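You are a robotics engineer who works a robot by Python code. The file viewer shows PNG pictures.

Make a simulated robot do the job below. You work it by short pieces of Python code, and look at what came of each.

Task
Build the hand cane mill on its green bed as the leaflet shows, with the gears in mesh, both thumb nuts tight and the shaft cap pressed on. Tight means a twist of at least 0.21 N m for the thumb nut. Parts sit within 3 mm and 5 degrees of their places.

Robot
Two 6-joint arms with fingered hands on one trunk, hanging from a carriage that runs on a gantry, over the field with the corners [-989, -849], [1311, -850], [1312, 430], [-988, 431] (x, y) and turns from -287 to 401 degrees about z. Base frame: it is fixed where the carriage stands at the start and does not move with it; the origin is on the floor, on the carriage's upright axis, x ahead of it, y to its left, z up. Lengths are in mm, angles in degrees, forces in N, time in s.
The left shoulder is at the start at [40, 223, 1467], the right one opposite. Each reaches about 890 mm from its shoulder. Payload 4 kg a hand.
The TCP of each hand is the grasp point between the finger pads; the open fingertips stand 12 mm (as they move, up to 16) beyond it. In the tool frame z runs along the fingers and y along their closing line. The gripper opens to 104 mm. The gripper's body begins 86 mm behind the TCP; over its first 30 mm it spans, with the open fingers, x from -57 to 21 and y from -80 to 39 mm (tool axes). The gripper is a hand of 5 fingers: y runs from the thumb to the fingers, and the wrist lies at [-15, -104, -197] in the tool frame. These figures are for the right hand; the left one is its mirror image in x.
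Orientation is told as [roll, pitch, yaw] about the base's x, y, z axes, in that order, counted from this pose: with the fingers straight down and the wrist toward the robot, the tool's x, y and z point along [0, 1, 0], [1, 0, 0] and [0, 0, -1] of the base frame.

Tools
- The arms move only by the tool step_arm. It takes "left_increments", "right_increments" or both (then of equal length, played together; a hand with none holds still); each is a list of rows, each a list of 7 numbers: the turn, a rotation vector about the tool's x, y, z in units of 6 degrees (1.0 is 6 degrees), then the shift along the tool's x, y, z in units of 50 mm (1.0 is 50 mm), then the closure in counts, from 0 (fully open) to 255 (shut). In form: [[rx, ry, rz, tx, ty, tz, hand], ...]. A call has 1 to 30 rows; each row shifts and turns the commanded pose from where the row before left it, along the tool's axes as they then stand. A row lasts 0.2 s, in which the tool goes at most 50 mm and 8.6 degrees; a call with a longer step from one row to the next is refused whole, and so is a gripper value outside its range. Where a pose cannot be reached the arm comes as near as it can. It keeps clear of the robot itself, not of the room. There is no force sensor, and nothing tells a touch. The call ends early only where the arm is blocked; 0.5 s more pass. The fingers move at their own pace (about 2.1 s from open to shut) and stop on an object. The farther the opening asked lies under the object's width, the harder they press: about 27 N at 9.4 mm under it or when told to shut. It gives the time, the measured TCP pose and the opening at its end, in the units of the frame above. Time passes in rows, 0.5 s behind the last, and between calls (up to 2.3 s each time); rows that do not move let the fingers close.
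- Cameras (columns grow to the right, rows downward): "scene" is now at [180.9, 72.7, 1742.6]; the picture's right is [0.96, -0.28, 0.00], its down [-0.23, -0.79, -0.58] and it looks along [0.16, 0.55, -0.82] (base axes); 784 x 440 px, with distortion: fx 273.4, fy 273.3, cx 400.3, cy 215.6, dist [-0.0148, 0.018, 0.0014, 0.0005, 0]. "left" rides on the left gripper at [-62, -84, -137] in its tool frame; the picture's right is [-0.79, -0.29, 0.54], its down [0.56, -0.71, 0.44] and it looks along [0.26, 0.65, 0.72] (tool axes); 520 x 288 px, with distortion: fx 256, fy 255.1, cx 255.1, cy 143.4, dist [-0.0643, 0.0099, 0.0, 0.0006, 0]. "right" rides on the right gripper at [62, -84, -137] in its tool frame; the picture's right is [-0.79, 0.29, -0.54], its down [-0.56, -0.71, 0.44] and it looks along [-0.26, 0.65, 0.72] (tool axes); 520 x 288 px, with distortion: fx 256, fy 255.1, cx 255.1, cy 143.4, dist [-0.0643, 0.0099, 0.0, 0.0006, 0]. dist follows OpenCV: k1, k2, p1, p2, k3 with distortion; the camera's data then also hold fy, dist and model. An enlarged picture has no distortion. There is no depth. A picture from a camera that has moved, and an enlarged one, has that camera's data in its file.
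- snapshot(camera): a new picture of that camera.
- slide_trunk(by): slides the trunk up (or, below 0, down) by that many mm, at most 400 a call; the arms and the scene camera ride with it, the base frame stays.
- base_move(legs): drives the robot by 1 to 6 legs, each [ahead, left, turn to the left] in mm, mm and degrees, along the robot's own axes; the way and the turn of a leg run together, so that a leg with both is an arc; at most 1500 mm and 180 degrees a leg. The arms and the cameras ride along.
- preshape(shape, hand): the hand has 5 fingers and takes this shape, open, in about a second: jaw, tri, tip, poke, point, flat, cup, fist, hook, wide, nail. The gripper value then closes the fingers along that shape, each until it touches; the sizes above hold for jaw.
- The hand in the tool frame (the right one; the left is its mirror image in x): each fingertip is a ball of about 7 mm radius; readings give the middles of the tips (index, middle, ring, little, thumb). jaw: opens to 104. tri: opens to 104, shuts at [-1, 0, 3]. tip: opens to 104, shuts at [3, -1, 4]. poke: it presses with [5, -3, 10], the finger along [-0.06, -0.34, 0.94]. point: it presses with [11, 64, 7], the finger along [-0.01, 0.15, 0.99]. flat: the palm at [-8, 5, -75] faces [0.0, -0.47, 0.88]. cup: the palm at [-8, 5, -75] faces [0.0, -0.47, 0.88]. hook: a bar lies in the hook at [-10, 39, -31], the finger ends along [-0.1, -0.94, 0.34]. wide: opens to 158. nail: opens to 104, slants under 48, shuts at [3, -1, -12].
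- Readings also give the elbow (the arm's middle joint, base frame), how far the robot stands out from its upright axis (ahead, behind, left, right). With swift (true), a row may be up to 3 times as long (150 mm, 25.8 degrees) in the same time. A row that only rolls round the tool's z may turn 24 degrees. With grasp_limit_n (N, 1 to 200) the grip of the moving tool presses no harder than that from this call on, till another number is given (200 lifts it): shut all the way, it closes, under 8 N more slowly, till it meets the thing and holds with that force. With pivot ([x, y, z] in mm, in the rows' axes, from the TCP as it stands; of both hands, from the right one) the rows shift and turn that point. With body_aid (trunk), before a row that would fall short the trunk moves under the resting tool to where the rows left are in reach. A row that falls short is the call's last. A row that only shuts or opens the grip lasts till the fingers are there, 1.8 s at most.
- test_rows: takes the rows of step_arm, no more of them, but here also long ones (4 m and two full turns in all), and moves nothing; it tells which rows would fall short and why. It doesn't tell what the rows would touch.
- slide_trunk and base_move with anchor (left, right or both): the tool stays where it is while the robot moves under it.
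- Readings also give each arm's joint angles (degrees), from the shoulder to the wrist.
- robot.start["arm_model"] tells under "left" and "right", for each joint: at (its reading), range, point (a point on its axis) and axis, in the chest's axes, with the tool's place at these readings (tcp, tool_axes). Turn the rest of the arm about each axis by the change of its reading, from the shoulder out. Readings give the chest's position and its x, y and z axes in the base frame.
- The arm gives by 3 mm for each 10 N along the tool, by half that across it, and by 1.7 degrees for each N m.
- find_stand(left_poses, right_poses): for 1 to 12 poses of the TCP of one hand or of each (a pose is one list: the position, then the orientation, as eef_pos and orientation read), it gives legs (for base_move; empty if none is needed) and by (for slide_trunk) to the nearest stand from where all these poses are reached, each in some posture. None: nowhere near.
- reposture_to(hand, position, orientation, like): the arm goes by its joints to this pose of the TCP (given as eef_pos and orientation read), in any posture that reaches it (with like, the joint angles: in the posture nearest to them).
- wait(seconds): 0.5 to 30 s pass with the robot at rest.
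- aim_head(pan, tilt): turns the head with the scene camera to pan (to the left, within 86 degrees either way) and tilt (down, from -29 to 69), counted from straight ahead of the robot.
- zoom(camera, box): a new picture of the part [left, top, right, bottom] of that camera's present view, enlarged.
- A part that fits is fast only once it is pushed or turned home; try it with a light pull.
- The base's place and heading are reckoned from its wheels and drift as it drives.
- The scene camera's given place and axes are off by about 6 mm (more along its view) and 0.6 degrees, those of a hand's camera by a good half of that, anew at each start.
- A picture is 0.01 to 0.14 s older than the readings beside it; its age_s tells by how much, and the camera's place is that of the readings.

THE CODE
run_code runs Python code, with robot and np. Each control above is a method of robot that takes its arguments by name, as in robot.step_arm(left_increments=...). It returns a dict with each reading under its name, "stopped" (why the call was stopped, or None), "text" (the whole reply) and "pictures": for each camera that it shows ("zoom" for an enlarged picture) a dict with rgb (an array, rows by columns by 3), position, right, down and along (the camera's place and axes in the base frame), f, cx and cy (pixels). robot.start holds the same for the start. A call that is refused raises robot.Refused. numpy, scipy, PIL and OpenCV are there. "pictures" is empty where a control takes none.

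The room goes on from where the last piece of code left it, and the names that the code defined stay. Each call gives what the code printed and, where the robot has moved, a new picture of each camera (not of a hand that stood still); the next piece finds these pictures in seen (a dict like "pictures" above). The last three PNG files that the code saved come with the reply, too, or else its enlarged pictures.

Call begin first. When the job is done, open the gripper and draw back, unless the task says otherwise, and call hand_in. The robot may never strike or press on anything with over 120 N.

Request:
begin()

```text
The code runs in /workdir/runs/start0.
clock: 0.0
left_eef_pos: [415.0, 474.4, 1059.7]
left_orientation: [0.0, -0.1, 0.0]
left_width: 103.6
left_shape: jaw
left_fingertips: [[-10.0, 58.1, 3.3], [10.1, 59.2, 4.2], [30.7, 58.1, 0.1], [55.2, 55.0, -18.5], [0.1, -58.2, 2.0]]
left_joint angles: [-27.4, 66.3, 0.0, 116.0, 35.6, -42.7, 36.4]
left_elbow: [1.9, 536.2, 1330.4]
right_eef_pos: [592.6, -425.0, 1117.0]
right_orientation: [0.0, 0.0, 0.0]
right_width: 103.5
right_shape: jaw
right_fingertips: [[10.9, 58.3, 3.9], [-9.9, 58.7, 4.2], [-30.9, 58.7, 0.8], [-54.5, 54.5, -18.0], [0.4, -58.7, 1.5]]
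right_joint angles: [25.1, 25.2, 0.0, 92.3, 25.0, -80.1, 1.0]
right_elbow: [197.3, -366.8, 1199.3]
trunk travel left (down, up): [-640.0, 160.0]
robot x, y, heading: [-1.4, -1.1, -0.1]
stands out: [668.0, 94.0, 616.0, 487.0]
chest position: [0.5, -0.2, 1466.3]
chest axes: [[1.0, 0.0, 0.0], [0.0, 1.0, 0.0], [0.0, 0.0, 1.0]]
head pan, tilt: [74.0, 54.8]
at 0 s; pictures: scene, right, left
```

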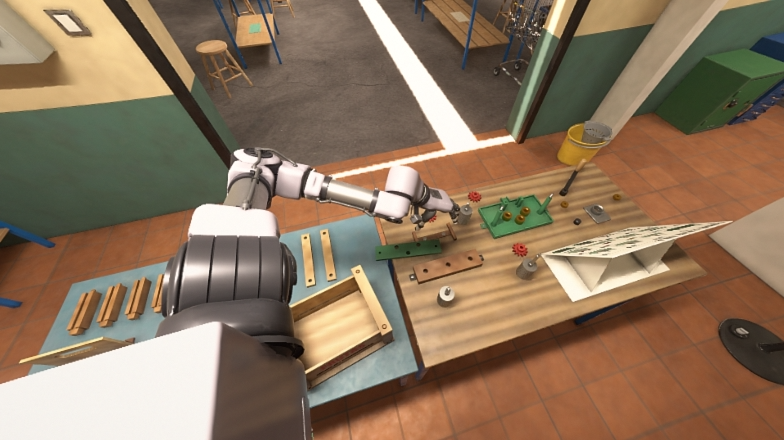

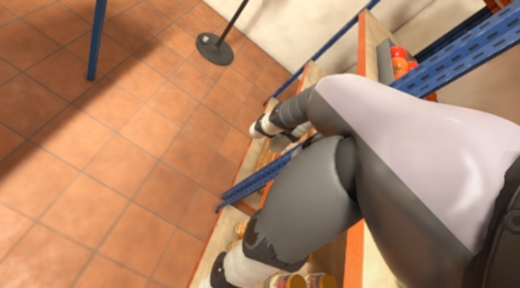

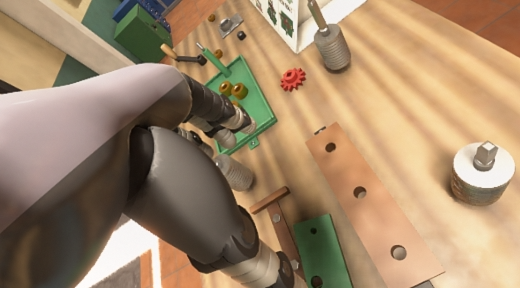

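```python
import json
print(robot.start.keys())
print({k:v for k,v in robot.start.items() if k not in ('pictures','text')})
for k,p in robot.start['pictures'].items():
    print(k,{a:b for a,b in p.items() if a!='rgb'})
r=robot.zoom(camera='scene',box=[370,150,640,320])
r=robot.zoom(camera='scene',box=[530,200,740,320])
```

```text
dict_keys(['stopped', 'text', 'clock', 'left_eef_pos', 'left_orientation', 'left_width', 'left_shape', 'left_fingertips', 'left_joint angles', 'left_elbow', 'right_eef_pos', 'right_orientation', 'right_width', 'right_shape', 'right_fingertips', 'right_joint angles', 'right_elbow', 'trunk travel left (down, up)', 'robot x, y, heading', 'stands out', 'chest position', 'chest axes', 'head pan, tilt', 'pictures', 'arm_model'])
{'stopped': None, 'clock': 0.0, 'left_eef_pos': [415.0, 474.4, 1059.7], 'left_orientation': [0.0, -0.1, 0.0], 'left_width': 103.6, 'left_shape': 'jaw', 'left_fingertips': [[-10.0, 58.1, 3.3], [10.1, 59.2, 4.2], [30.7, 58.1, 0.1], [55.2, 55.0, -18.5], [0.1, -58.2, 2.0]], 'left_joint angles': [-27.4, 66.3, 0.0, 116.0, 35.6, -42.7, 36.4], 'left_elbow': [1.9, 536.2, 1330.4], 'right_eef_pos': [592.6, -425.0, 1117.0], 'right_orientation': [0.0, 0.0, 0.0], 'right_width': 103.5, 'right_shape': 'jaw', 'right_fingertips': [[10.9, 58.3, 3.9], [-9.9, 58.7, 4.2], [-30.9, 58.7, 0.8], [-54.5, 54.5, -18.0], [0.4, -58.7, 1.5]], 'right_joint angles': [25.1, 25.2, 0.0, 92.3, 25.0, -80.1, 1.0], 'right_elbow': [197.3, -366.8, 1199.3], 'trunk travel left (down, up)': [-640.0, 160.0], 'robot x, y, heading': [-1.4, -1.1, -0.1], 'stands out': [668.0, 94.0, 616.0, 487.0], 'chest position': [0.5, -0.2, 1466.3], 'chest axes': [[1.0, 0.0, 0.0], [0.0, 1.0, 0.0], [0.0, 0.0, 1.0]], 'head pan, tilt': [74.0, 54.8], 'arm_model': {'left': {'at': [-27.44, 66.34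, 0.0, 115.99, 35.62, -42.68, 36.36], 'range': [[-66.0, 170.0], [-23.0, 147.0], [0.0, 0.0], [2.0, 144.0], [-164.0, 164.0], [-115.0, 115.0], [-172.0, 172.0]], 'point': [[40.0, 152.4, 0.0], [40.0, 223.0, 0.0], [20.9, 317.6, -36.7], [3.2, 538.2, -136.5], [96.8, 523.5, -177.8], [311.0, 489.5, -209.7], [344.1, 489.6, -253.6]], 'axis': [[0.0, -1.0, 0.0], [0.8875, 0.0, -0.4609], [0.0, 0.0, 0.0], [-0.4222, -0.4012, -0.8129], [-0.8787, 0.4014, 0.2582], [-0.4729, -0.8057, -0.3568], [-0.6021, -0.0002, 0.7984]], 'slides': [False, False, False, False, False, False, False], 'tcp': [415.5, 474.6, -406.9], 'tool_axes': [[-0.0006, 1.0, -0.0002], [1.0, 0.0006, 0.0003], [0.0003, -0.0002, -1.0]]}, 'right': {'at': [25.05, 25.17, 0.0, 92.29, 24.96, -80.13, 0.97], 'range': [[-66.0, 170.0], [-23.0, 147.0], [0.0, 0.0], [2.0, 144.0], [-164.0, 164.0], [-115.0, 115.0], [-172.0, 172.0]], 'point': [[40.0, -152.3, 0.0], [40.0, -223.0, 0.0], [79.6, -266.9, -84.6], [199.3, -369.3, -269.3], [299.9, -380.5, -248.6], [487.7, -439.5, -152.1], [520.8, -439.5, -196.1]], 'axis': [[0.0, -1.0, 0.0], [-0.9059, 0.0, -0.4234], [0.0, 0.0, 0.0], [-0.1801, -0.9051, 0.3853], [0.8899, 0.017, 0.4558], [0.0136, -0.9999, 0.0108], [0.6017, -0.0004, -0.7987]], 'slides': [False, False, False, False, False, False, False], 'tcp': [592.1, -424.6, -349.4], 'tool_axes': [[0.0, 1.0, -0.0006], [1.0, 0.0, -0.0001], [-0.0001, -0.0006, -1.0]]}}}
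scene {'position': array([ 180.9,   72.7, 1742.6]), 'right': array([ 0.9611, -0.2761,  0.    ]), 'down': array([-0.2257, -0.7855, -0.5762]), 'along': array([ 0.1591,  0.5538, -0.8173]), 'f': 273.4, 'cx': 400.3, 'cy': 215.6, 'fy': 273.3, 'dist': array([-0.0148,  0.018 ,  0.0014,  0.0005,  0.    ]), 'model': 'radial', 'age_s': 0.038}
right {'position': array([ 507.9, -363.1, 1253.3]), 'right': array([ 0.2885, -0.7886,  0.543 ]), 'down': array([-0.7057, -0.5584, -0.4361]), 'along': array([ 0.6471, -0.2573, -0.7176]), 'f': 256.0, 'cx': 255.1, 'cy': 143.4, 'fy': 255.1, 'dist': array([-0.0643,  0.0099,  0.    ,  0.0006,  0.    ]), 'model': 'radial', 'age_s': 0.024}
left {'position': array([ 330.8,  413.3, 1196.4]), 'right': array([-0.287 , -0.7901, -0.5417]), 'down': array([-0.7064,  0.5564, -0.4374]), 'along': array([ 0.647 ,  0.2571, -0.7179]), 'f': 256.0, 'cx': 255.1, 'cy': 143.4, 'fy': 255.1, 'dist': array([-0.0643,  0.0099,  0.    ,  0.0006,  0.    ]), 'model': 'radial', 'age_s': 0.042}
at 0 s; pictures: 002_zoom.png, 003_zoom.png
```

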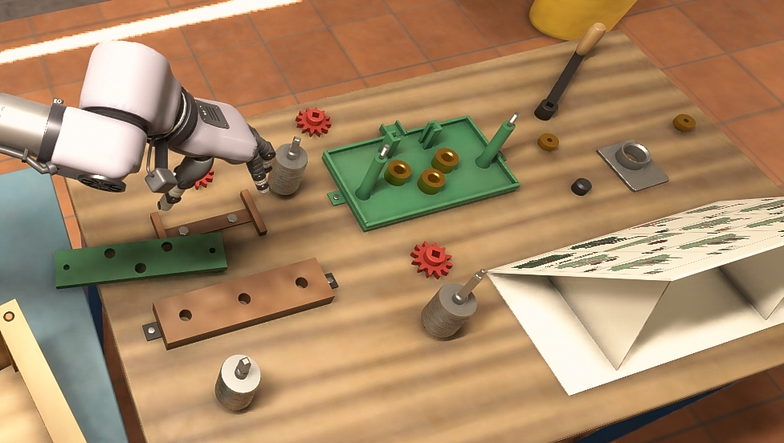

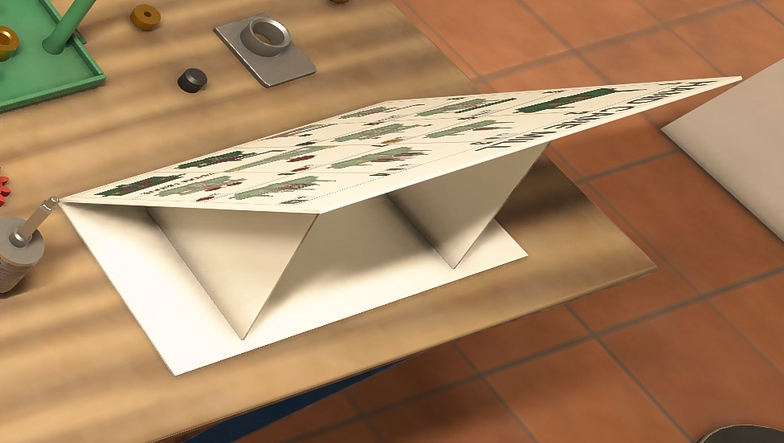

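```python
import cv2
from PIL import Image
from scipy.spatial.transform import Rotation as Rot
np.set_printoptions(precision=1,suppress=True,linewidth=150)
def ray(p,u,v):
    f=p['f'];fy=p.get('fy',f)
    d=p.get('dist',None)
    if d is not None and np.any(np.array(d)!=0):
        K=np.array([[f,0,p['cx']],[0,fy,p['cy']],[0,0,1]])
        x,y=cv2.undistortPointsIter(np.array([[[u,v]]],float),K,np.array(d,float),None,None,(cv2.TERM_CRITERIA_COUNT,50,1e-9))[0,0]
    else:
        x=(u-p['cx'])/f;y=(v-p['cy'])/fy
    r=x*np.array(p['right'])+y*np.array(p['down'])+np.array(p['along'])
    return np.array(p['position'],float),r/np.linalg.norm(r)
def onz(p,u,v,z):
    o,r=ray(p,u,v);return o+r*(z-o[2])/r[2]
def tri(*obs):
    A=np.zeros((3,3));b=np.zeros(3);rs=[]
    for p,u,v in obs:
        o,r=ray(p,u,v);M=np.eye(3)-np.outer(r,r);A+=M;b+=M@o;rs.append((o,M))
    X=np.linalg.solve(A,b)
    return X,np.array([np.linalg.norm(M@(X-o)) for o,M in rs])
def proj(p,X):
    X=np.atleast_2d(np.array(X,float))-np.array(p['position'])
    c=np.stack([X@np.array(p['right']),X@np.array(p['down']),X@np.array(p['along'])],1)
    x=c[:,0]/c[:,2];y=c[:,1]/c[:,2]
    d=p.get('dist',None)
    if d is not None:
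        r2=x*x+y*y;k=1+d[0]*r2+d[1]*r2**2+d[4]*r2**3
        x,y=x*k+2*d[2]*x*y+d[3]*(r2+2*x*x),y*k+d[2]*(r2+2*y*y)+2*d[3]*x*y
    return np.stack([x*p['f']+p['cx'],y*p.get('fy',p['f'])+p['cy']],1)
S0=robot.start['pictures']['scene'];L0=robot.start['pictures']['left']
for a,b in [((521,250),(293,78)),((577,222),(241,36)),((447,289),(486,150)),((474.5,260.5),(331,147)),((453,265),(360,192)),((433,271),(399,253))]:
    print(tri((S0,*a),(L0,*b)))
print(r['pictures']['zoom'].keys())
```

```text
(array([747.4, 411.9, 834. ]), array([0.9, 0.9]))
(array([1028. ,  461.1,  835. ]), array([1.7, 1.7]))
(array([400.2, 316.3, 942.8]), array([3.1, 3.1]))
(array([567.9, 426.5, 818. ]), array([1.4, 1.4]))
(array([476.8, 427.2, 828.1]), array([5.2, 5.2]))
(array([389.7, 423.3, 844.1]), array([11.1, 11.1]))
dict_keys(['position', 'right', 'down', 'along', 'f', 'cx', 'cy', 'age_s', 'rgb'])
at 0 s; pictures: none, as the robot has not moved
```

```python
for n,uv in dict(nl=(424,368),nr=(706,272),fr=(592,163),fl=(375,216),bed1=(478,208),bed2=(495,238),bed3=(551,221),bed4=(531,195),leafA=(546,255),leafB=(574,302),leafC=(670,269),roller1=(447,301),roller2=(525,274),roller3=(466,219),crank=(565,192),nut1=(564,205),nut2=(617,197),cap=(577,222),plate=(597,214)).items():
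    print(n,onz(S0,*uv,812))
r=robot.aim_head(pan=20,tilt=60)
print(r['text'])
```

```text
nl [276.1 147.6 812. ]
nr [1352.   162.3  812. ]
fr [1339.   747.8  812. ]
fl [260.3 730.4 812. ]
bed1 [690.5 650.2 812. ]
bed2 [690.9 496.6 812. ]
bed3 [950.9 506.4 812. ]
bed4 [946.7 651.5 812. ]
leafA [842.1 375.9 812. ]
leafB [831.9 193.9 812. ]
leafC [1241.9  204.2  812. ]
roller1 [416.8 316.4 812. ]
roller2 [725.  329.9 812. ]
roller3 [618.1 611.9 812. ]
crank [1101.8  625.3  812. ]
nut1 [1053.1  563.5  812. ]
nut2 [1302.8  538.2  812. ]
cap [1050.8  472.8  812. ]
plate [1157.   484.5  812. ]
clock: 1.6
left_eef_pos: [415.0, 474.4, 1059.7]
left_orientation: [0.0, -0.1, 0.0]
left_width: 103.6
left_shape: jaw
left_fingertips: [[-10.0, 58.1, 3.3], [10.1, 59.2, 4.2], [30.7, 58.1, 0.1], [55.2, 55.0, -18.5], [0.1, -58.2, 2.0]]
left_joint angles: [-27.4, 66.3, 0.0, 116.0, 35.6, -42.7, 36.4]
left_elbow: [1.9, 536.2, 1330.4]
right_eef_pos: [592.6, -425.0, 1117.0]
right_orientation: [0.0, 0.0, 0.0]
right_width: 103.5
right_shape: jaw
right_fingertips: [[10.9, 58.3, 3.9], [-9.9, 58.7, 4.2], [-30.9, 58.7, 0.8], [-54.5, 54.5, -18.0], [0.4, -58.7, 1.5]]
right_joint angles: [25.1, 25.2, 0.0, 92.3, 25.0, -80.1, 1.0]
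right_elbow: [197.3, -366.8, 1199.3]
trunk travel left (down, up): [-640.0, 160.0]
robot x, y, heading: [-1.4, -1.1, -0.1]
stands out: [668.0, 94.0, 616.0, 487.0]
chest position: [0.5, -0.2, 1466.3]
chest axes: [[1.0, 0.0, 0.0], [0.0, 1.0, 0.0], [0.0, 0.0, 1.0]]
head pan, tilt: [20.0, 60.1]
at 2 s; pictures: scene
```

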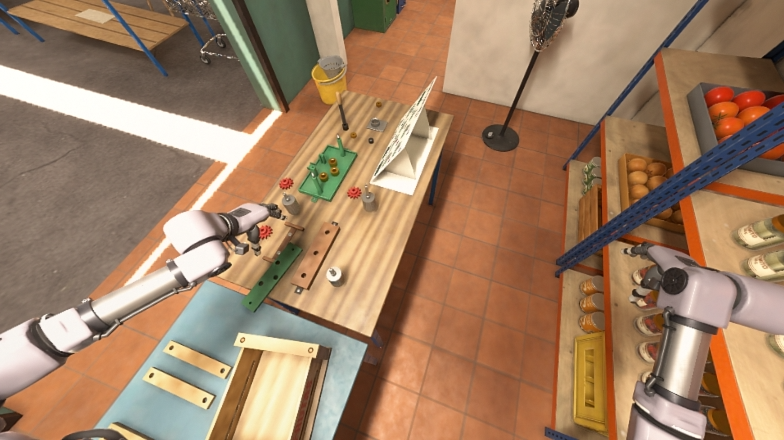

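```python
S1=seen['scene']
print({a:b for a,b in S1.items() if a!='rgb'})
def save(p,name):
    Image.fromarray(p['rgb']).save(name)
views={}
for n,(pan,tilt) in dict(a=(-70,40),b=(0,10),c=(80,15)).items():
    robot.aim_head(pan=pan,tilt=tilt)
    views[n]=robot.snapshot(camera='scene')['pictures']['scene']
    save(views[n],f'v_{n}.png')
    print(n,views[n]['position'])
```

```text
{'position': array([ 225.3,   23.7, 1735.9]), 'right': array([ 0.3, -0.9,  0. ]), 'down': array([-0.8, -0.3, -0.5]), 'along': array([ 0.5,  0.2, -0.9]), 'f': 273.4, 'cx': 400.3, 'cy': 215.6, 'fy': 273.3, 'dist': array([-0.,  0.,  0.,  0.,  0.]), 'model': 'radial', 'age_s': 0.034}
a [ 190.6  -84.2 1764.2]
b [ 258.7   -0.1 1814.5]
c [ 177.3   97.5 1805.8]
at 7 s; pictures: scene, v_a.png, v_b.png, v_c.png
```

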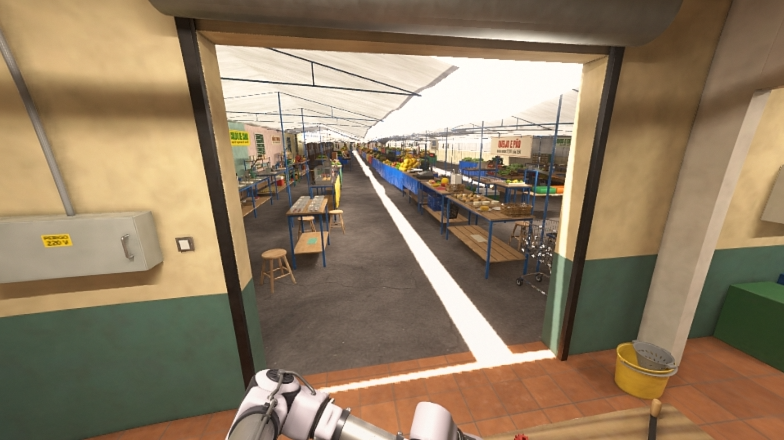

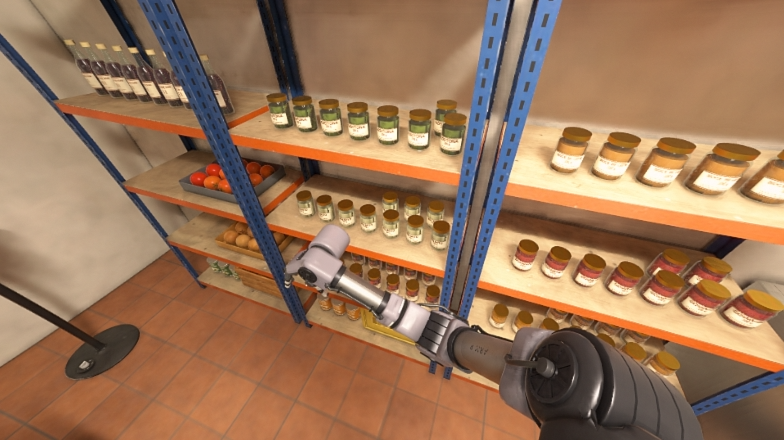

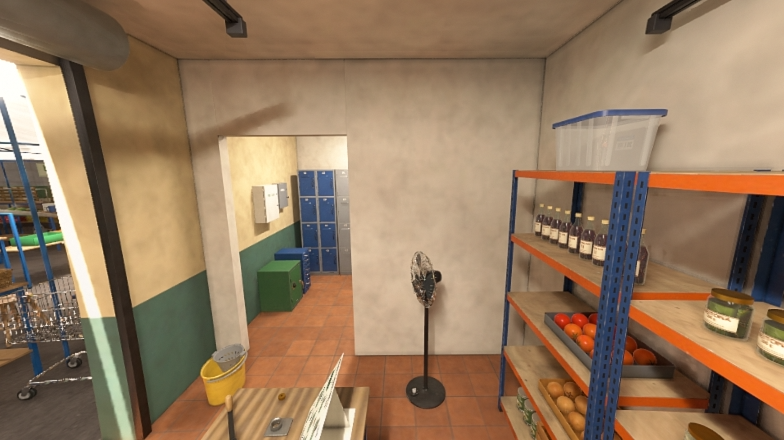

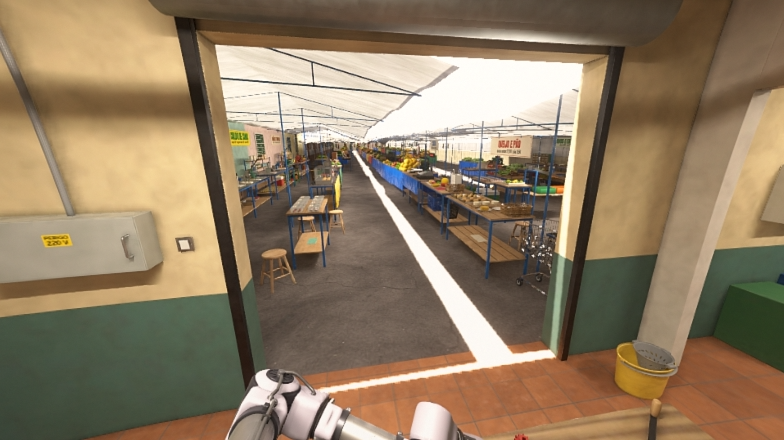

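```python
np.set_printoptions(precision=3,suppress=True,linewidth=150)
print(onz(views['a'],309,325,0),onz(views['a'],433,372,0),onz(views['b'],501,410,0), onz(views['b'],426,392,0))
print(tri((S0,732,221),(views['b'],343,353)))
print(tri((S0,732,221),(S1,437,77)))
print(tri((S0,706,272),(S1,452,116),(views['b'],368,388)))
print(tri((S0,424,368),(S1,371,337)))
print('door',onz(views['c'],250,397,0),onz(views['c'],558,358,0),onz(views['c'],640,385,0))
robot.aim_head(pan=0,tilt=69)
```

```text
[1098.599 -761.715    0.   ] [ 229.539 -763.151    0.   ] [2048.456 -764.793    0.   ] [2214.444 -210.773    0.   ]
(array([1391.197,  266.776,  971.545]), array([2.457, 2.457]))
(array([1366.798,  264.018,  986.18 ]), array([2.311, 2.311]))
(array([1473.239,  170.317,  711.617]), array([3.456, 5.265, 6.143]))
(array([293.239, 161.142, 657.113]), array([1.688, 1.688]))
door [-631.811 1858.562    0.   ] [1865.811 1796.435   -0.   ] [2289.151 1460.254    0.   ]
at 9 s; pictures: scene
```

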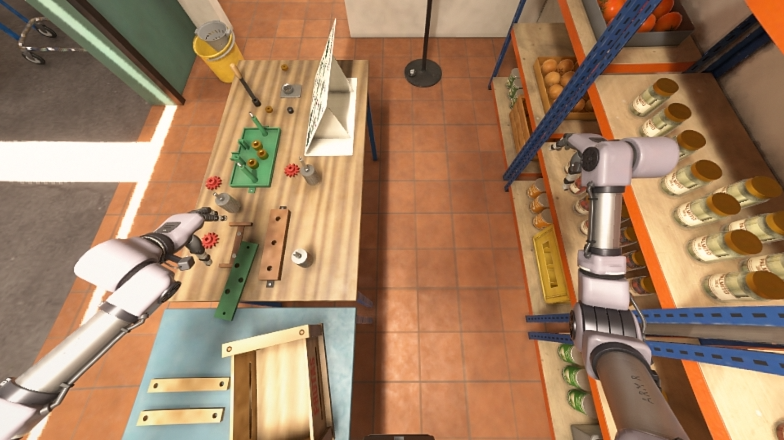

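```python
R0=np.array([[0,1,0],[1,0,0],[0,0,-1]],float).T
def rpy2R(o): return Rot.from_euler('xyz',o,degrees=True).as_matrix()@R0
def R2rpy(R): return Rot.from_matrix(R@R0.T).as_euler('xyz',degrees=True)
ST=dict(robot.start)
GR={'left':0,'right':0}
def upd(r):
    for k,v in r.items():
        if k not in('pictures','text'): ST[k]=v
    if r.get('stopped'): print('STOPPED:',r['stopped'])
    return r
def pose(h): return np.array(ST[h+'_eef_pos'],float),rpy2R(ST[h+'_orientation'])
def show(h=None):
    for hh in ([h] if h else ['left','right']):
        print(hh,ST[hh+'_eef_pos'],ST[hh+'_orientation'],'w',ST[hh+'_width'],'q',ST[hh+'_joint angles'],'elb',ST[hh+'_elbow'])
    if not h: print('base',ST['robot x, y, heading'],'chest',ST['chest position'],'t',ST['clock'])
def mkrows(p0,Ra,p1,Rb,g,mm=40,deg=7,n=None):
    rv=Rot.from_matrix(Ra.T@Rb).as_rotvec()
    if n is None: n=max(1,int(np.ceil(max(np.linalg.norm(p1-p0)/mm,np.degrees(np.linalg.norm(rv))/deg))))
    rows=[];R=Ra.copy();dR=Rot.from_rotvec(rv/n).as_matrix()
    for i in range(n):
        t=R.T@((p1-p0)/n)
        rows.append(list(np.degrees(rv/n)/6)+list(t/50)+[g]);R=R@dR
    return [[float(x) for x in r] for r in rows]
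def test(h,pos,o):
    p0,Ra=pose(h);Rb=rpy2R(o) if np.ndim(o)==1 else o
    rows=mkrows(p0,Ra,np.array(pos,float),Rb,GR[h],mm=50,deg=8.5)
    if len(rows)>30: rows=mkrows(p0,Ra,np.array(pos,float),Rb,GR[h],n=30)
    r=robot.test_rows(**{h+'_increments':rows});print(r['text']);return r
def goto(h,pos=None,o=None,g=None,mm=40,deg=7,**kw):
    p0,Ra=pose(h)
    p1=p0 if pos is None else np.array(pos,float)
    Rb=Ra if o is None else (rpy2R(o) if np.ndim(o)==1 else o)
    if g is not None: GR[h]=g
    rows=mkrows(p0,Ra,p1,Rb,GR[h],mm,deg)
    for i in range(0,len(rows),30):
        r=upd(robot.step_arm(**{h+'_increments':rows[i:i+30]},**kw))
        if r.get('stopped'): break
    p,R=pose(h)
    e=np.linalg.norm(p-p1);a=np.degrees(Rot.from_matrix(R.T@Rb).magnitude())
    if e>2 or a>1: print('goto err',h,p-p1,a)
    return r
test('right',[450,-250,1100],[0,0,110])
test('right',[400,-150,1100],[0,-25,110])
test('right',[400,-150,1100],[0,0,130])
```

```text
right hand would fall short: row 12, 13 (row 12: joint 5 at its end (1 is at the shoulder); short by 15.0 mm and 8.0 degrees; the last pose is in reach with the trunk moved by 50.0 mm; with body_aid the robot looks for a place from which the rows are in reach)
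right fingertips at the last pose, as now bent (base frame): [[419.0, -199.0, 1097.0], [439.0, -191.0, 1096.0], [458.0, -184.0, 1100.0], [482.0, -179.0, 1118.0], [470.0, -305.0, 1098.0]]
every row is in reach
right fingertips at the last pose, as now bent (base frame): [[371.0, -103.0, 1122.0], [390.0, -94.0, 1121.0], [411.0, -89.0, 1125.0], [437.0, -91.0, 1139.0], [418.0, -199.0, 1073.0]]
right hand would fall short: row 12, 13, 14, 15, 16 (row 12: joint 5 at its end (1 is at the shoulder); short by 21.0 mm and 8.0 degrees; the last pose is in reach with the trunk moved by 150.0 mm; with body_aid the robot looks for a place from which the rows are in reach)
right fingertips at the last pose, as now bent (base frame): [[354.0, -112.0, 1096.0], [370.0, -98.0, 1095.0], [386.0, -84.0, 1099.0], [407.0, -72.0, 1117.0], [438.0, -194.0, 1097.0]]
at 9 s; pictures: scene
```

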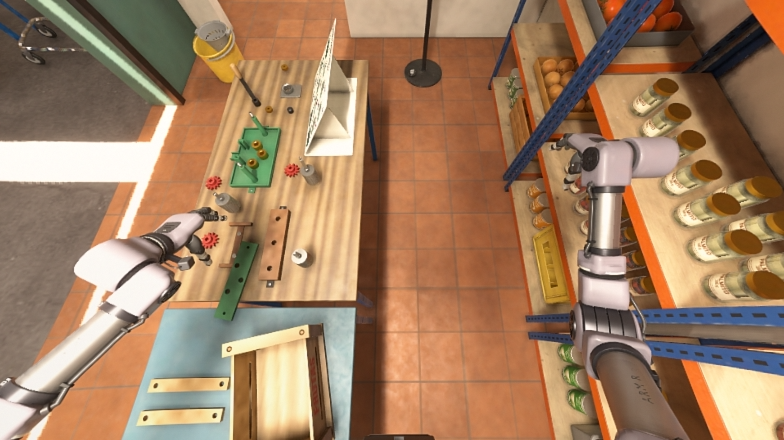

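```python
from scipy.optimize import least_squares
AM=robot.start['arm_model']
def fk_c(h,q):
    m=AM[h];R=np.eye(3);t=np.zeros(3);pts=[];axs=[]
    for i in range(7):
        a=np.array(m['axis'][i]);p=np.array(m['point'][i])
        pts.append(R@p+t);axs.append(R@a)
        if i==2: continue
        Ri=Rot.from_rotvec(a/np.linalg.norm(a)*np.radians(q[i]-m['at'][i])).as_matrix()
        t=R@(p-Ri@p)+t;R=R@Ri
    return R@np.array(m['tcp'])+t,R@np.array(m['tool_axes']).T,np.array(pts),np.array(axs)
def chest():
    return np.array(ST['chest position'],float),np.array(ST['chest axes'],float).T
def mkchest(x,y,hd,z):
    return np.array([x,y,z],float),Rot.from_euler('z',hd,degrees=True).as_matrix()
IDX=[0,1,3,4,5,6]
def ik(h,pos,o,ch=None,q0=None,multi=False):
    cp,cR=chest() if ch is None else ch
    Rb=rpy2R(o) if np.ndim(o)==1 else o
    pc=cR.T@(np.array(pos,float)-cp);Rc=cR.T@Rb
    rg=np.array(AM[h]['range'])[IDX]
    def full(x):
        q=np.zeros(7);q[IDX]=x;return q
    def f(x):
        p,R,_,_=fk_c(h,full(x))
        return np.r_[p-pc,Rot.from_matrix(Rc.T@R).as_rotvec()*200]
    starts=[np.array(ST[h+'_joint angles'] if q0 is None else q0)[IDX]]
    if multi:
        rs=np.random.RandomState(0);starts+=[rg[:,0]+rs.rand(6)*(rg[:,1]-rg[:,0]) for _ in range(multi if multi>1 else 12)]
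    out=[]
    for s in starts:
        s=np.clip(s,rg[:,0]+.01,rg[:,1]-.01)
        r=least_squares(f,s,bounds=(rg[:,0],rg[:,1]),max_nfev=60)
        q=full(r.x);e=np.linalg.norm(r.fun)
        mg=np.min(np.minimum(r.x-rg[:,0],rg[:,1]-r.x))
        pts=fk_c(h,q)[2]@cR.T+cp
        if not any(np.abs(q-o_['q']).max()<3 for o_ in out): out.append(dict(q=q,e=e,mg=mg,elb=pts[3],wr=pts[5]))
    if not multi: return out[0]
    return sorted([o_ for o_ in out if o_['e']<1],key=lambda d:-d['mg'])
np.set_printoptions(precision=1,suppress=True,linewidth=170)
for pos,o in [([300,-250,1100],[0,-25,110]),([300,-200,1100],[0,-35,120]),([350,-200,1100],[0,-35,140]),([400,-150,1100],[0,-25,110])]:
    print(pos,o,ik('right',pos,o))
```

```text
[300, -250, 1100] [0, -25, 110] {'q': array([ -3. ,  46. ,   0. , 116.7, 111.1, -97.5, -76.5]), 'e': np.float64(3.09352549934331e-12), 'mg': np.float64(17.469516766660746), 'elb': array([  58.3, -470.5, 1225.9]), 'wr': array([ 375. , -412.2, 1234.6])}
[300, -200, 1100] [0, -35, 120] {'q': array([   4.3,   29.9,    0. ,  109.7,  111.3, -114.2,  -74.3]), 'e': np.float64(2.163596688940183e-13), 'mg': np.float64(0.8114558185279037), 'elb': array([  93.1, -394.5, 1171. ]), 'wr': array([ 412.4, -364.6, 1201.7])}
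[350, -200, 1100] [0, -35, 140] {'q': array([   8.3,   29.7,    0. ,  107.7,  111.2, -115. ,  -80.3]), 'e': np.float64(73.64022770115028), 'mg': np.float64(1.4210854715202004e-14), 'elb': array([ 113.8, -393.6, 1174.9]), 'wr': array([ 432.1, -369.4, 1218.4])}
[400, -150, 1100] [0, -25, 110] {'q': array([  15.5,   14.8,    0. ,  105.4,   88. , -115. ,  -68. ]), 'e': np.float64(4.059785244488203), 'mg': np.float64(1.4210854715202004e-14), 'elb': array([ 158.5, -311.2, 1153.8]), 'wr': array([ 471. , -315.3, 1233.3])}
at 9 s; pictures: none, as the robot has not moved
```

```python
r=goto('right',[300,-250,1100],[0,-25,110]);show()
print(r['text'])
```

```text
goto err right [ 1.2  0.9 -1.8] 0.22360677504512738
left [415.0, 474.4, 1059.8] [0.0, -0.1, 0.0] w 103.6 q [-27.4, 66.3, 0.0, 116.0, 35.6, -42.7, 36.4] elb [1.9, 536.2, 1330.4]
right [301.2, -249.1, 1098.2] [-0.2, -24.9, 110.0] w 103.9 q [-3.1, 45.8, 0.0, 116.6, 110.7, -97.5, -76.8] elb [56.3, -468.5, 1227.2]
base [-1.4, -1.1, -0.1] chest [0.5, -0.2, 1466.3] t 13.0
clock: 13.0
left_eef_pos: [415.0, 474.4, 1059.8]
left_orientation: [0.0, -0.1, 0.0]
left_width: 103.6
left_shape: jaw
left_fingertips: [[-10.0, 58.1, 3.3], [10.1, 59.2, 4.2], [30.7, 58.1, 0.1], [55.2, 55.0, -18.5], [0.1, -58.2, 2.0]]
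left_joint angles: [-27.4, 66.3, 0.0, 116.0, 35.6, -42.7, 36.4]
left_elbow: [1.9, 536.2, 1330.4]
right_eef_pos: [301.2, -249.1, 1098.2]
right_orientation: [-0.2, -24.9, 110.0]
right_width: 103.9
right_shape: jaw
right_fingertips: [[10.9, 58.3, 3.9], [-9.9, 58.7, 4.2], [-30.9, 58.7, 0.8], [-54.5, 54.5, -18.0], [0.4, -58.7, 1.5]]
right_joint angles: [-3.1, 45.8, 0.0, 116.6, 110.7, -97.5, -76.8]
right_elbow: [56.3, -468.5, 1227.2]
right joints allow a turn about the tool's z of: [60.0, -20.0]
trunk travel left (down, up): [-640.0, 160.0]
robot x, y, heading: [-1.4, -1.1, -0.1]
stands out: [491.0, 94.0, 616.0, 548.0]
chest position: [0.5, -0.2, 1466.3]
chest axes: [[1.0, 0.0, 0.0], [0.0, 1.0, 0.0], [0.0, 0.0, 1.0]]
head pan, tilt: [0.1, 68.7]
at 13 s; pictures: scene, right
```

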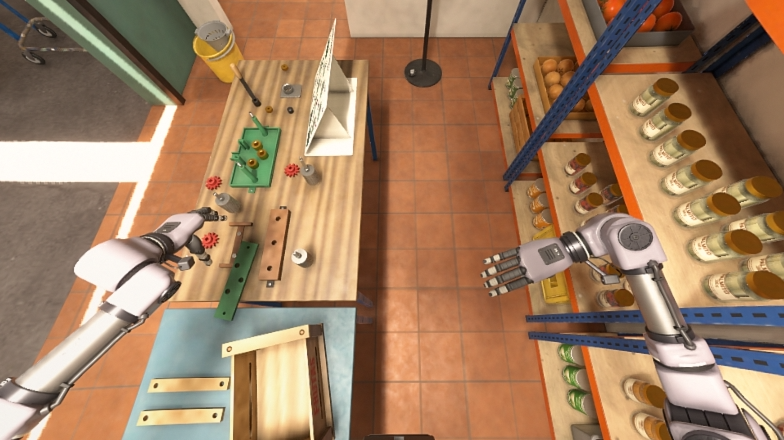

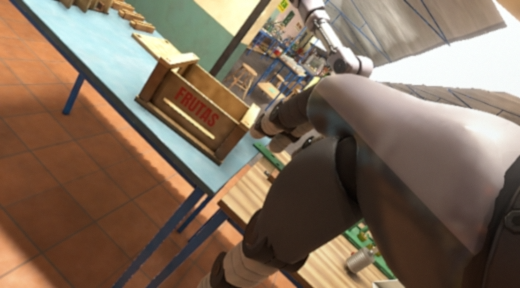

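```python
P=seen['right']
for z in range(800,1500,100): print(z,proj(P,[0,0,z]),proj(P,[90,0,z]))
for pos,o in [([250,-300,1150],[0,-45,120]),([250,-300,1200],[0,-45,130]),([300,-300,1250],[0,-45,135]),([300,-300,1300],[0,-40,140])]:
    print(pos,o,ik('right',pos,o))
```

```text
800 [[ 99.9 132.2]] [[128.5 161.5]]
900 [[118.9  96.2]] [[150.2 127.2]]
1000 [[141.7  54.2]] [[176.1  86.9]]
1100 [[169.1   5.4]] [[207.2  39.5]]
1200 [[202.1 -51.1]] [[244.4 -15.7]]
1300 [[ 241.3 -116.2]] [[288.5 -79.6]]
1400 [[ 287.8 -192.4]] [[ 340.6 -153.6]]
[250, -300, 1150] [0, -45, 120] {'q': array([  -4.3,   56.5,    0. ,  104.4,  139.2, -108.3,  -88.8]), 'e': np.float64(3.961117039038612e-13), 'mg': np.float64(6.692632491798676), 'elb': array([  56.4, -510. , 1274.5]), 'wr': array([ 369.7, -477.2, 1215.6])}
[250, -300, 1200] [0, -45, 130] {'q': array([   2.6,   56.5,    0. ,  108. ,  145. , -115. ,  -80.4]), 'e': np.float64(3.584698905232663), 'mg': np.float64(1.4210854715202004e-14), 'elb': array([  79.5, -510.1, 1278. ]), 'wr': array([ 394.6, -455. , 1267.6])}
[300, -300, 1250] [0, -45, 135] {'q': array([  13.4,   54.9,    0. ,  106.4,  149. , -115. ,  -71.3]), 'e': np.float64(29.95542950146511), 'mg': np.float64(1.4210854715202004e-14), 'elb': array([ 115.8, -504.8, 1281.1]), 'wr': array([ 427.8, -451.9, 1326.4])}
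[300, -300, 1300] [0, -40, 140] {'q': array([  19.9,   57.6,    0. ,  110.7,  153.6, -115. ,  -66. ]), 'e': np.float64(35.56239424924004), 'mg': np.float64(1.4210854715202004e-14), 'elb': array([ 131.8, -513.8, 1303.4]), 'wr': array([ 428.9, -437.5, 1392. ])}
at 13 s; pictures: none, as the robot has not moved
```

```python
print(ik('right',[300,-280,1250],[0,-35,112]))
r=goto('right',[300,-280,1250],[0,-35,112]);show()
P=robot.snapshot(camera='right')['pictures']['right']
for z in range(1000,1500,100): print(z,proj(P,[0,0,z]),proj(P,[90,0,z]))
```

```text
{'q': array([  4.7,  69.6,   0. , 115.6, 145.3, -91.6, -77. ]), 'e': np.float64(3.0682524999316992e-12), 'mg': np.float64(18.70521389249521), 'elb': array([  80.4, -545.6, 1349.1]), 'wr': array([ 388.4, -458.6, 1351.7])}
goto err right [-2.  -2.5  1.2] 0.318343001899595
left [414.7, 474.3, 1059.4] [0.0, -0.1, 0.0] w 103.6 q [-27.5, 66.3, 0.0, 116.0, 35.7, -42.7, 36.3] elb [1.9, 536.2, 1330.4]
right [298.0, -282.5, 1251.2] [0.3, -34.8, 111.8] w 103.9 q [4.1, 70.7, 0.0, 115.4, 145.9, -91.4, -77.7] elb [76.5, -551.6, 1356.2]
base [-1.4, -1.1, -0.1] chest [0.4, -0.2, 1466.2] t 14.2
1000 [[106.4 147.7]] [[135.5 175.4]]
1100 [[129.  110.3]] [[160.2 138.4]]
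1200 [[154.5  69.5]] [[187.9  97.6]]
1300 [[182.8  25.2]] [[218.6  53.2]]
1400 [[213.9 -22.2]] [[252.2   5.3]]
at 14 s; pictures: scene, right
```

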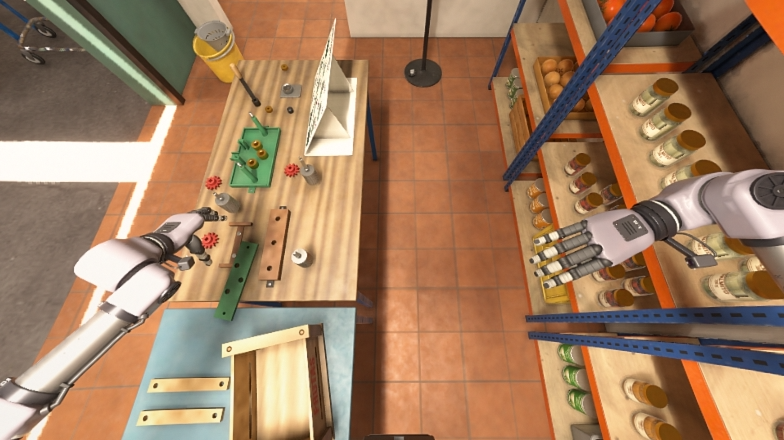

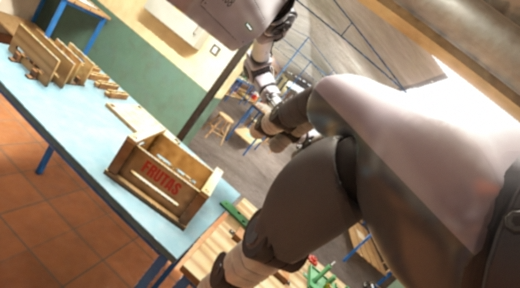

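```python
r=goto('right',[420,-330,1150],[0,0,30])
r=goto('left',[420,380,1130],[0,0,-30])
r=upd(robot.slide_trunk(by=150));show()
r=upd(robot.base_move(legs=[[500,0,0],[0,420,0]]));show()
r=upd(robot.aim_head(pan=10,tilt=65))
```

```text
goto err right [-61.7  27.   53.8] 46.670730389069035
goto err left [ -3.1  46.8 -35.2] 14.903018176172573
left [417.3, 428.0, 1243.9] [-0.2, 0.1, -15.1] w 103.6 q [-32.2, 79.8, 0.0, 122.2, 43.4, -34.6, 32.7] elb [35.0, 565.1, 1547.2]
right [357.1, -302.6, 1352.2] [7.2, -18.6, 71.4] w 103.9 q [-23.1, 107.9, 0.0, 118.7, 164.0, -40.1, -87.3] elb [110.5, -551.0, 1700.8]
base [-1.4, -1.1, -0.1] chest [-0.5, 0.6, 1615.7] t 19.2
left [934.0, 845.9, 1244.3] [-0.1, 0.2, -15.8] w 103.8 q [-32.3, 80.1, 0.0, 122.3, 43.3, -34.6, 33.0] elb [551.3, 986.1, 1551.2]
right [865.1, 117.1, 1353.3] [7.2, -18.5, 70.8] w 103.9 q [-23.1, 108.1, 0.0, 118.7, 164.2, -40.1, -87.4] elb [613.3, -128.0, 1703.7]
base [511.7, 421.6, -0.6] chest [511.7, 424.5, 1615.8] t 24.5
at 26 s; pictures: scene, right, left
```

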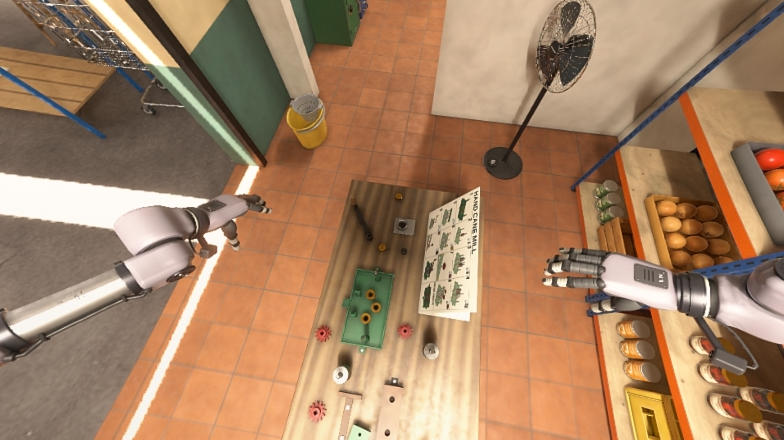

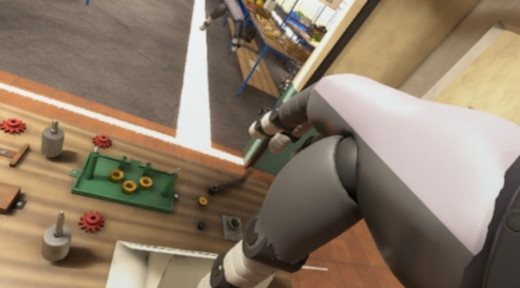

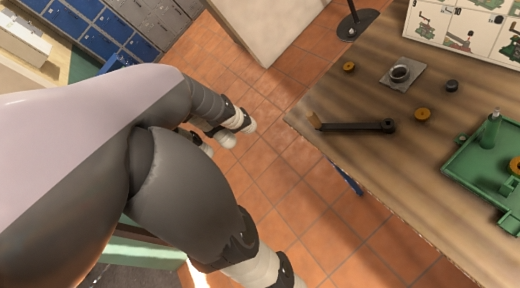

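```python
def fk(h,q,ch=None):
    cp,cR=chest() if ch is None else ch
    p,R,pts,_=fk_c(h,q);return cR@p+cp,cR@R,pts@cR.T+cp
def checkpath(h,p1,Rb,verbose=False,p0=None,Ra=None,q=None):
    if p0 is None: p0,Ra=pose(h)
    rv=Rot.from_matrix(Ra.T@Rb).as_rotvec()
    n=max(1,int(np.ceil(max(np.linalg.norm(p1-p0)/40,np.degrees(np.linalg.norm(rv))/8))))
    q=np.array(ST[h+'_joint angles']) if q is None else q
    ok=True;mg=999
    for i in range(1,n+1):
        s=ik(h,p0+(p1-p0)*i/n,Ra@Rot.from_rotvec(rv*i/n).as_matrix(),q0=q)
        dq=np.abs(s['q']-q).max();q=s['q'];mg=min(mg,s['mg'])
        if verbose: print(i,s['q'],round(s['e'],1),s['elb'])
        if s['e']>1 or s['mg']<1 or dq>40: ok=False
    return ok,mg,q
def sendrows(h,rows,**kw):
    for i in range(0,len(rows),30):
        r=upd(robot.step_arm(**{h+'_increments':rows[i:i+30]},**kw))
        if r.get('stopped'): break
    return r
def goto(h,pos=None,o=None,g=None,mm=40,deg=7,check=True,**kw):
    p0,Ra=pose(h)
    p1=p0 if pos is None else np.array(pos,float)
    Rb=Ra if o is None else (rpy2R(o) if np.ndim(o)==1 else o)
    if check:
        ok,mg,q=checkpath(h,p1,Rb)
        if not ok:
            checkpath(h,p1,Rb,True);raise RuntimeError('path not ok')
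    if g is not None: GR[h]=g
    r=sendrows(h,mkrows(p0,Ra,p1,Rb,GR[h],mm,deg),**kw)
    p,R=pose(h)
    e=np.linalg.norm(p-p1);a=np.degrees(Rot.from_matrix(R.T@Rb).magnitude())
    if e>2 or a>1: print('goto err',h,p-p1,round(a,1))
    if e>15 or a>5: raise RuntimeError('fell short')
    return r
def jpath(h,q1,dq=6):
    q0=np.array(ST[h+'_joint angles']);q1=np.array(q1,float)
    n=max(1,int(np.ceil(np.abs(q1-q0).max()/dq)))
    return [fk(h,q0+(q1-q0)*i/n) for i in range(n+1)]
def gojoint(h,q1,dry=False,zmin=None):
    ps=jpath(h,q1)
    zs=min(p[0][2] for p in ps)
    if dry:
        for p in ps[::2]: print(p[0],R2rpy(p[1]),'elb',p[2][3])
        return
    if zmin is not None and zs<zmin: raise RuntimeError(f'too low {zs}')
    rows=[]
    for a,b in zip(ps[:-1],ps[1:]): rows+=mkrows(a[0],a[1],b[0],b[1],GR[h],45,8)
    r=sendrows(h,rows)
    e=np.array(ST[h+'_joint angles'])-q1
    if np.abs(e).max()>5: print('joint err',e)
    if np.abs(e).max()>15: raise RuntimeError('gojoint fell short')
    return r
s=ik('right',[512+450,424-300,1330],[0,0,10],multi=True)
for a in s: print(a)
for pos,o in [([930,750,1200],[0,-20,-70]),([930,720,1150],[0,-20,-60]),([950,700,1150],[0,-25,-55])]:
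    print(checkpath('left',np.array(pos),rpy2R(o)))
```

```text
{'q': array([-42.9, 124.8,   0. , 131. ,   9.8, -30. , 108.8]), 'e': np.float64(3.269926173714864e-13), 'mg': np.float64(13.0455047811719), 'elb': array([ 701.3,  -82.8, 1739.1]), 'wr': array([ 861.7,   91.1, 1527.3])}
{'q': array([  10.8,   17.5,    0. ,  133.5,   22.9, -104.6,    5.5]), 'e': np.float64(9.033851718364266e-13), 'mg': np.float64(10.42351353009559), 'elb': array([ 639. ,   97. , 1299.2]), 'wr': array([ 861.8,   91.1, 1527.3])}
{'q': array([  11.2,   48.8,    0. ,  119.4, -131. ,   83.1, -167.5]), 'e': np.float64(7.448043022677314e-12), 'mg': np.float64(4.549932541609394), 'elb': array([ 619.4,  -58.1, 1399.2]), 'wr': array([ 861.7,   91.1, 1527.2])}
(True, np.float64(22.0941401243051), array([ -5.2,  50.7,   0. , 104.4, 101.7, -66.2, -67.9]))
(True, np.float64(21.87768849290711), array([ -9.9,  40.9,   0. , 106.6,  87.9, -58. , -61.8]))
(True, np.float64(21.926235260396098), array([ -9.3,  36.7,   0. , 105.9,  87. , -53.4, -61.2]))
at 26 s; pictures: none, as the robot has not moved
```

```python
gojoint('right',[10,45,0,115,35,-80,10],dry=True)
r=goto('left',[950,700,1150],[0,-25,-55]);show()
```

```text
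[ 865.8  118.3 1353.1] [  7.3 -18.6  70.6] elb [ 614.3 -126.6 1701.7]
[ 867.5  101.9 1345.3] [  7.3 -16.6  71.3] elb [ 598.1 -135.3 1674. ]
[ 872.8   84.7 1335.6] [  6.9 -13.6  70.9] elb [ 585.  -140.8 1644.4]
[ 882.    67.2 1325.4] [  6.2 -10.1  69.1] elb [ 575.1 -142.9 1613.2]
[ 894.8   49.8 1315.9] [ 5.  -6.3 65.9] elb [ 568.6 -141.6 1581.1]
[ 910.7   32.9 1308.1] [ 3.3 -2.7 61.1] elb [ 565.7 -136.9 1548.6]
[ 928.8   16.9 1302.9] [ 1.1  0.3 54.7] elb [ 566.3 -128.9 1516.5]
[ 948.2    2.1 1300.8] [-1.5  2.4 46.7] elb [ 570.5 -117.6 1485.4]
[ 967.9  -11.1 1302.2] [-4.2  3.2 37.4] elb [ 578.  -103.2 1455.7]
[ 986.9  -22.6 1307.2] [-6.5  2.7 26.9] elb [ 588.6  -85.8 1428.2]
[1004.3  -31.9 1315.5] [-8.   0.7 15.6] elb [ 602.1  -65.5 1403.3]
[1019.4  -38.9 1326.9] [-8.3 -2.4  3.7] elb [ 617.9  -42.6 1381.4]
goto err left [-1.9  1.   1.1] 0.2
left [948.1, 701.0, 1151.1] [0.1, -25.0, -55.2] w 103.8 q [-9.3, 37.0, 0.0, 106.0, 87.5, -53.5, -61.4] elb [544.0, 856.6, 1338.6]
right [865.4, 117.3, 1353.4] [7.2, -18.6, 70.6] w 103.9 q [-23.1, 108.1, 0.0, 118.7, 164.2, -40.1, -87.4] elb [613.3, -128.0, 1703.7]
base [511.7, 422.1, -0.6] chest [511.8, 425.0, 1615.8] t 27.6
at 28 s; pictures: scene, left
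```

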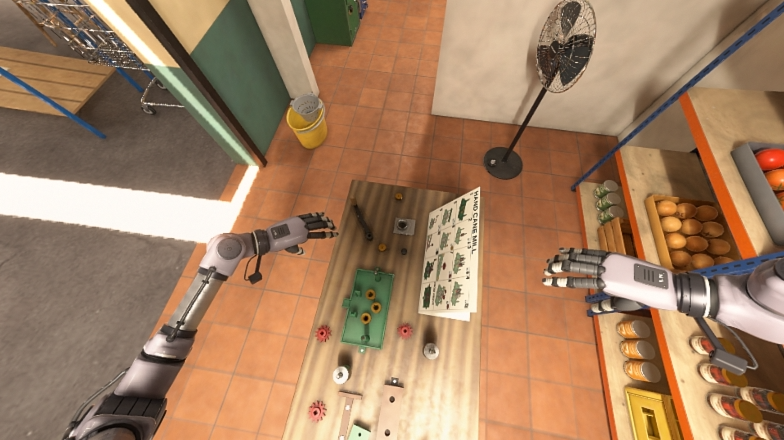

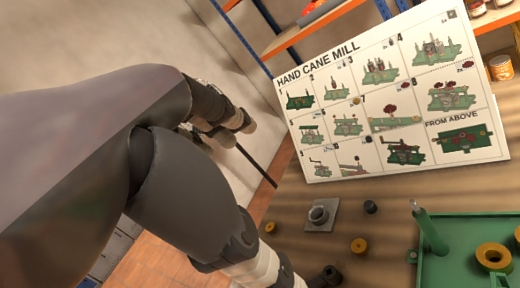

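```python
r=gojoint('right',[10,45,0,115,35,-80,10],zmin=1250);show()
Z=[]
def zoom(cam,box,name=None,scale=None):
    p=robot.zoom(camera=cam,box=[float(b) for b in box])['pictures']['zoom']
    if name:
        im=Image.fromarray(p['rgb'])
        if scale: im=im.resize((int(im.width*scale),int(im.height*scale)),Image.LANCZOS)
        im.save(name)
    return p
p=zoom('left',[265,0,520,190],'z1.png',2);print(p['rgb'].shape,p['f'])
LP1=robot.snapshot(camera='left')['pictures']['left']
```

```text
left [948.0, 701.0, 1150.6] [-0.1, -24.9, -55.1] w 103.8 q [-9.3, 37.0, 0.0, 105.9, 87.4, -53.5, -61.3] elb [542.1, 852.0, 1340.0]
right [1019.5, -39.6, 1327.4] [-8.1, -2.4, 3.5] w 103.9 q [10.1, 45.1, 0.0, 114.8, 35.2, -79.9, 10.1] elb [618.7, -43.0, 1381.7]
base [511.7, 422.0, -0.6] chest [511.8, 424.8, 1616.1] t 32.5
(289, 520, 3) 359.3
at 32 s; pictures: scene, right, z1.png
```

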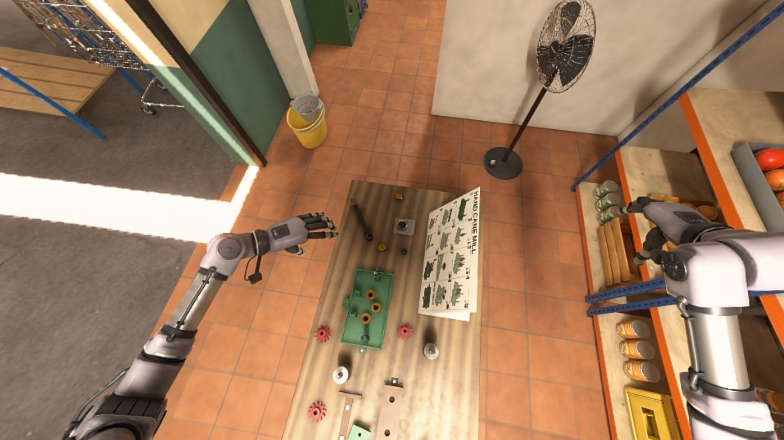

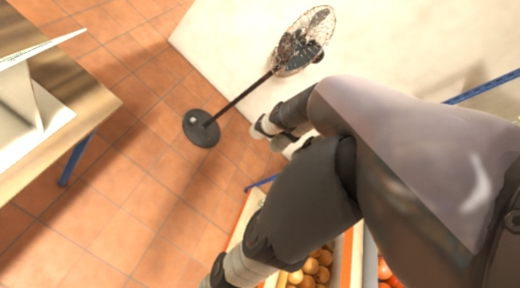

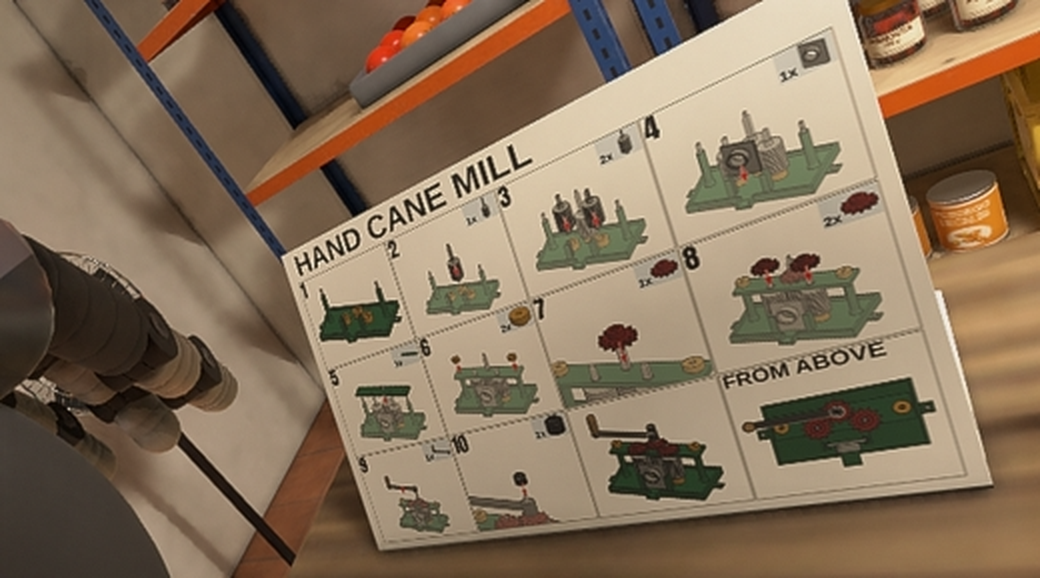

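```python
SC=seen['scene']
cs=[tri((SC,480,187),(LP1,274,79)),tri((SC,476,313),(LP1,463,-12)),tri((SC,419,313),(LP1,510,158)),tri((SC,429,212),(LP1,307,183))]
for c in cs: print(c)
def warp(p,O,ex,ey,W,H,res):
    uu,vv=np.meshgrid(np.arange(int(W*res))/res,np.arange(int(H*res))/res)
    X=O+uu.reshape(-1,1)*ex+vv.reshape(-1,1)*ey
    uv=proj(p,X).astype(np.float32).reshape(*uu.shape,2)
    im=cv2.remap(p['rgb'],uv[...,0],uv[...,1],cv2.INTER_CUBIC)
    m=(uv[...,0]>=1)&(uv[...,0]<p['rgb'].shape[1]-2)&(uv[...,1]>=1)&(uv[...,1]<p['rgb'].shape[0]-2)
    return im,m
TL,BR,BL=cs[0][0],cs[2][0],cs[3][0]
ex=BR-BL;W=np.linalg.norm(ex);ex/=W
ey=BL-TL;ey-=ex*(ey@ex);H=np.linalg.norm(ey);ey/=H
print(W,H,ex,ey)
def mosaic(cam,P,O,ex,ey,W,H,nx,ny,res):
    out=np.zeros((int(H*res),int(W*res),3),np.uint8)
    for i in range(nx):
        for j in range(ny):
            c=np.array([O+ex*W*(i+a)/nx+ey*H*(j+b)/ny for a in(0,1) for b in (0,1)])
            uv=proj(P,c);hh,ww=P['rgb'].shape[:2]
            box=[max(0,uv[:,0].min()-2),max(0,uv[:,1].min()-2),min(ww,uv[:,0].max()+2),min(hh,uv[:,1].max()+2)]
            z=zoom(cam,box)
            im,m=warp(z,O,ex,ey,W,H,res)
            mm=np.zeros_like(m);mm[int(H*res*j/ny):int(H*res*(j+1)/ny),int(W*res*i/nx):int(W*res*(i+1)/nx)]=True
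            m2=m&(mm|(out.sum(2)==0))
            out[m2]=im[m2]
    return out
M=mosaic('left',LP1,TL+ey*25,ex,ey,W,H-25,4,3,6)
print(M.shape)
h,w=M.shape[:2]
Image.fromarray(M[:h//3+20]).save('m1.png');Image.fromarray(M[h//3-20:2*h//3+20]).save('m2.png');Image.fromarray(M[2*h//3-20:]).save('m3.png')
```

```text
(array([1248. ,  239. , 1073.7]), array([5.2, 5.2]))
(array([ 834.5,  234.3, 1064.7]), array([7.7, 7.7]))
(array([836.6, 380.9, 815.3]), array([5.1, 5.1]))
(array([1250.1,  390.1,  820.2]), array([5.7, 5.7]))
413.64658215248977 295.0761146121635 [-1. -0. -0.] [-0.   0.5 -0.9]
(1620, 2481, 3)
at 32 s; pictures: none, as the robot has not moved
```

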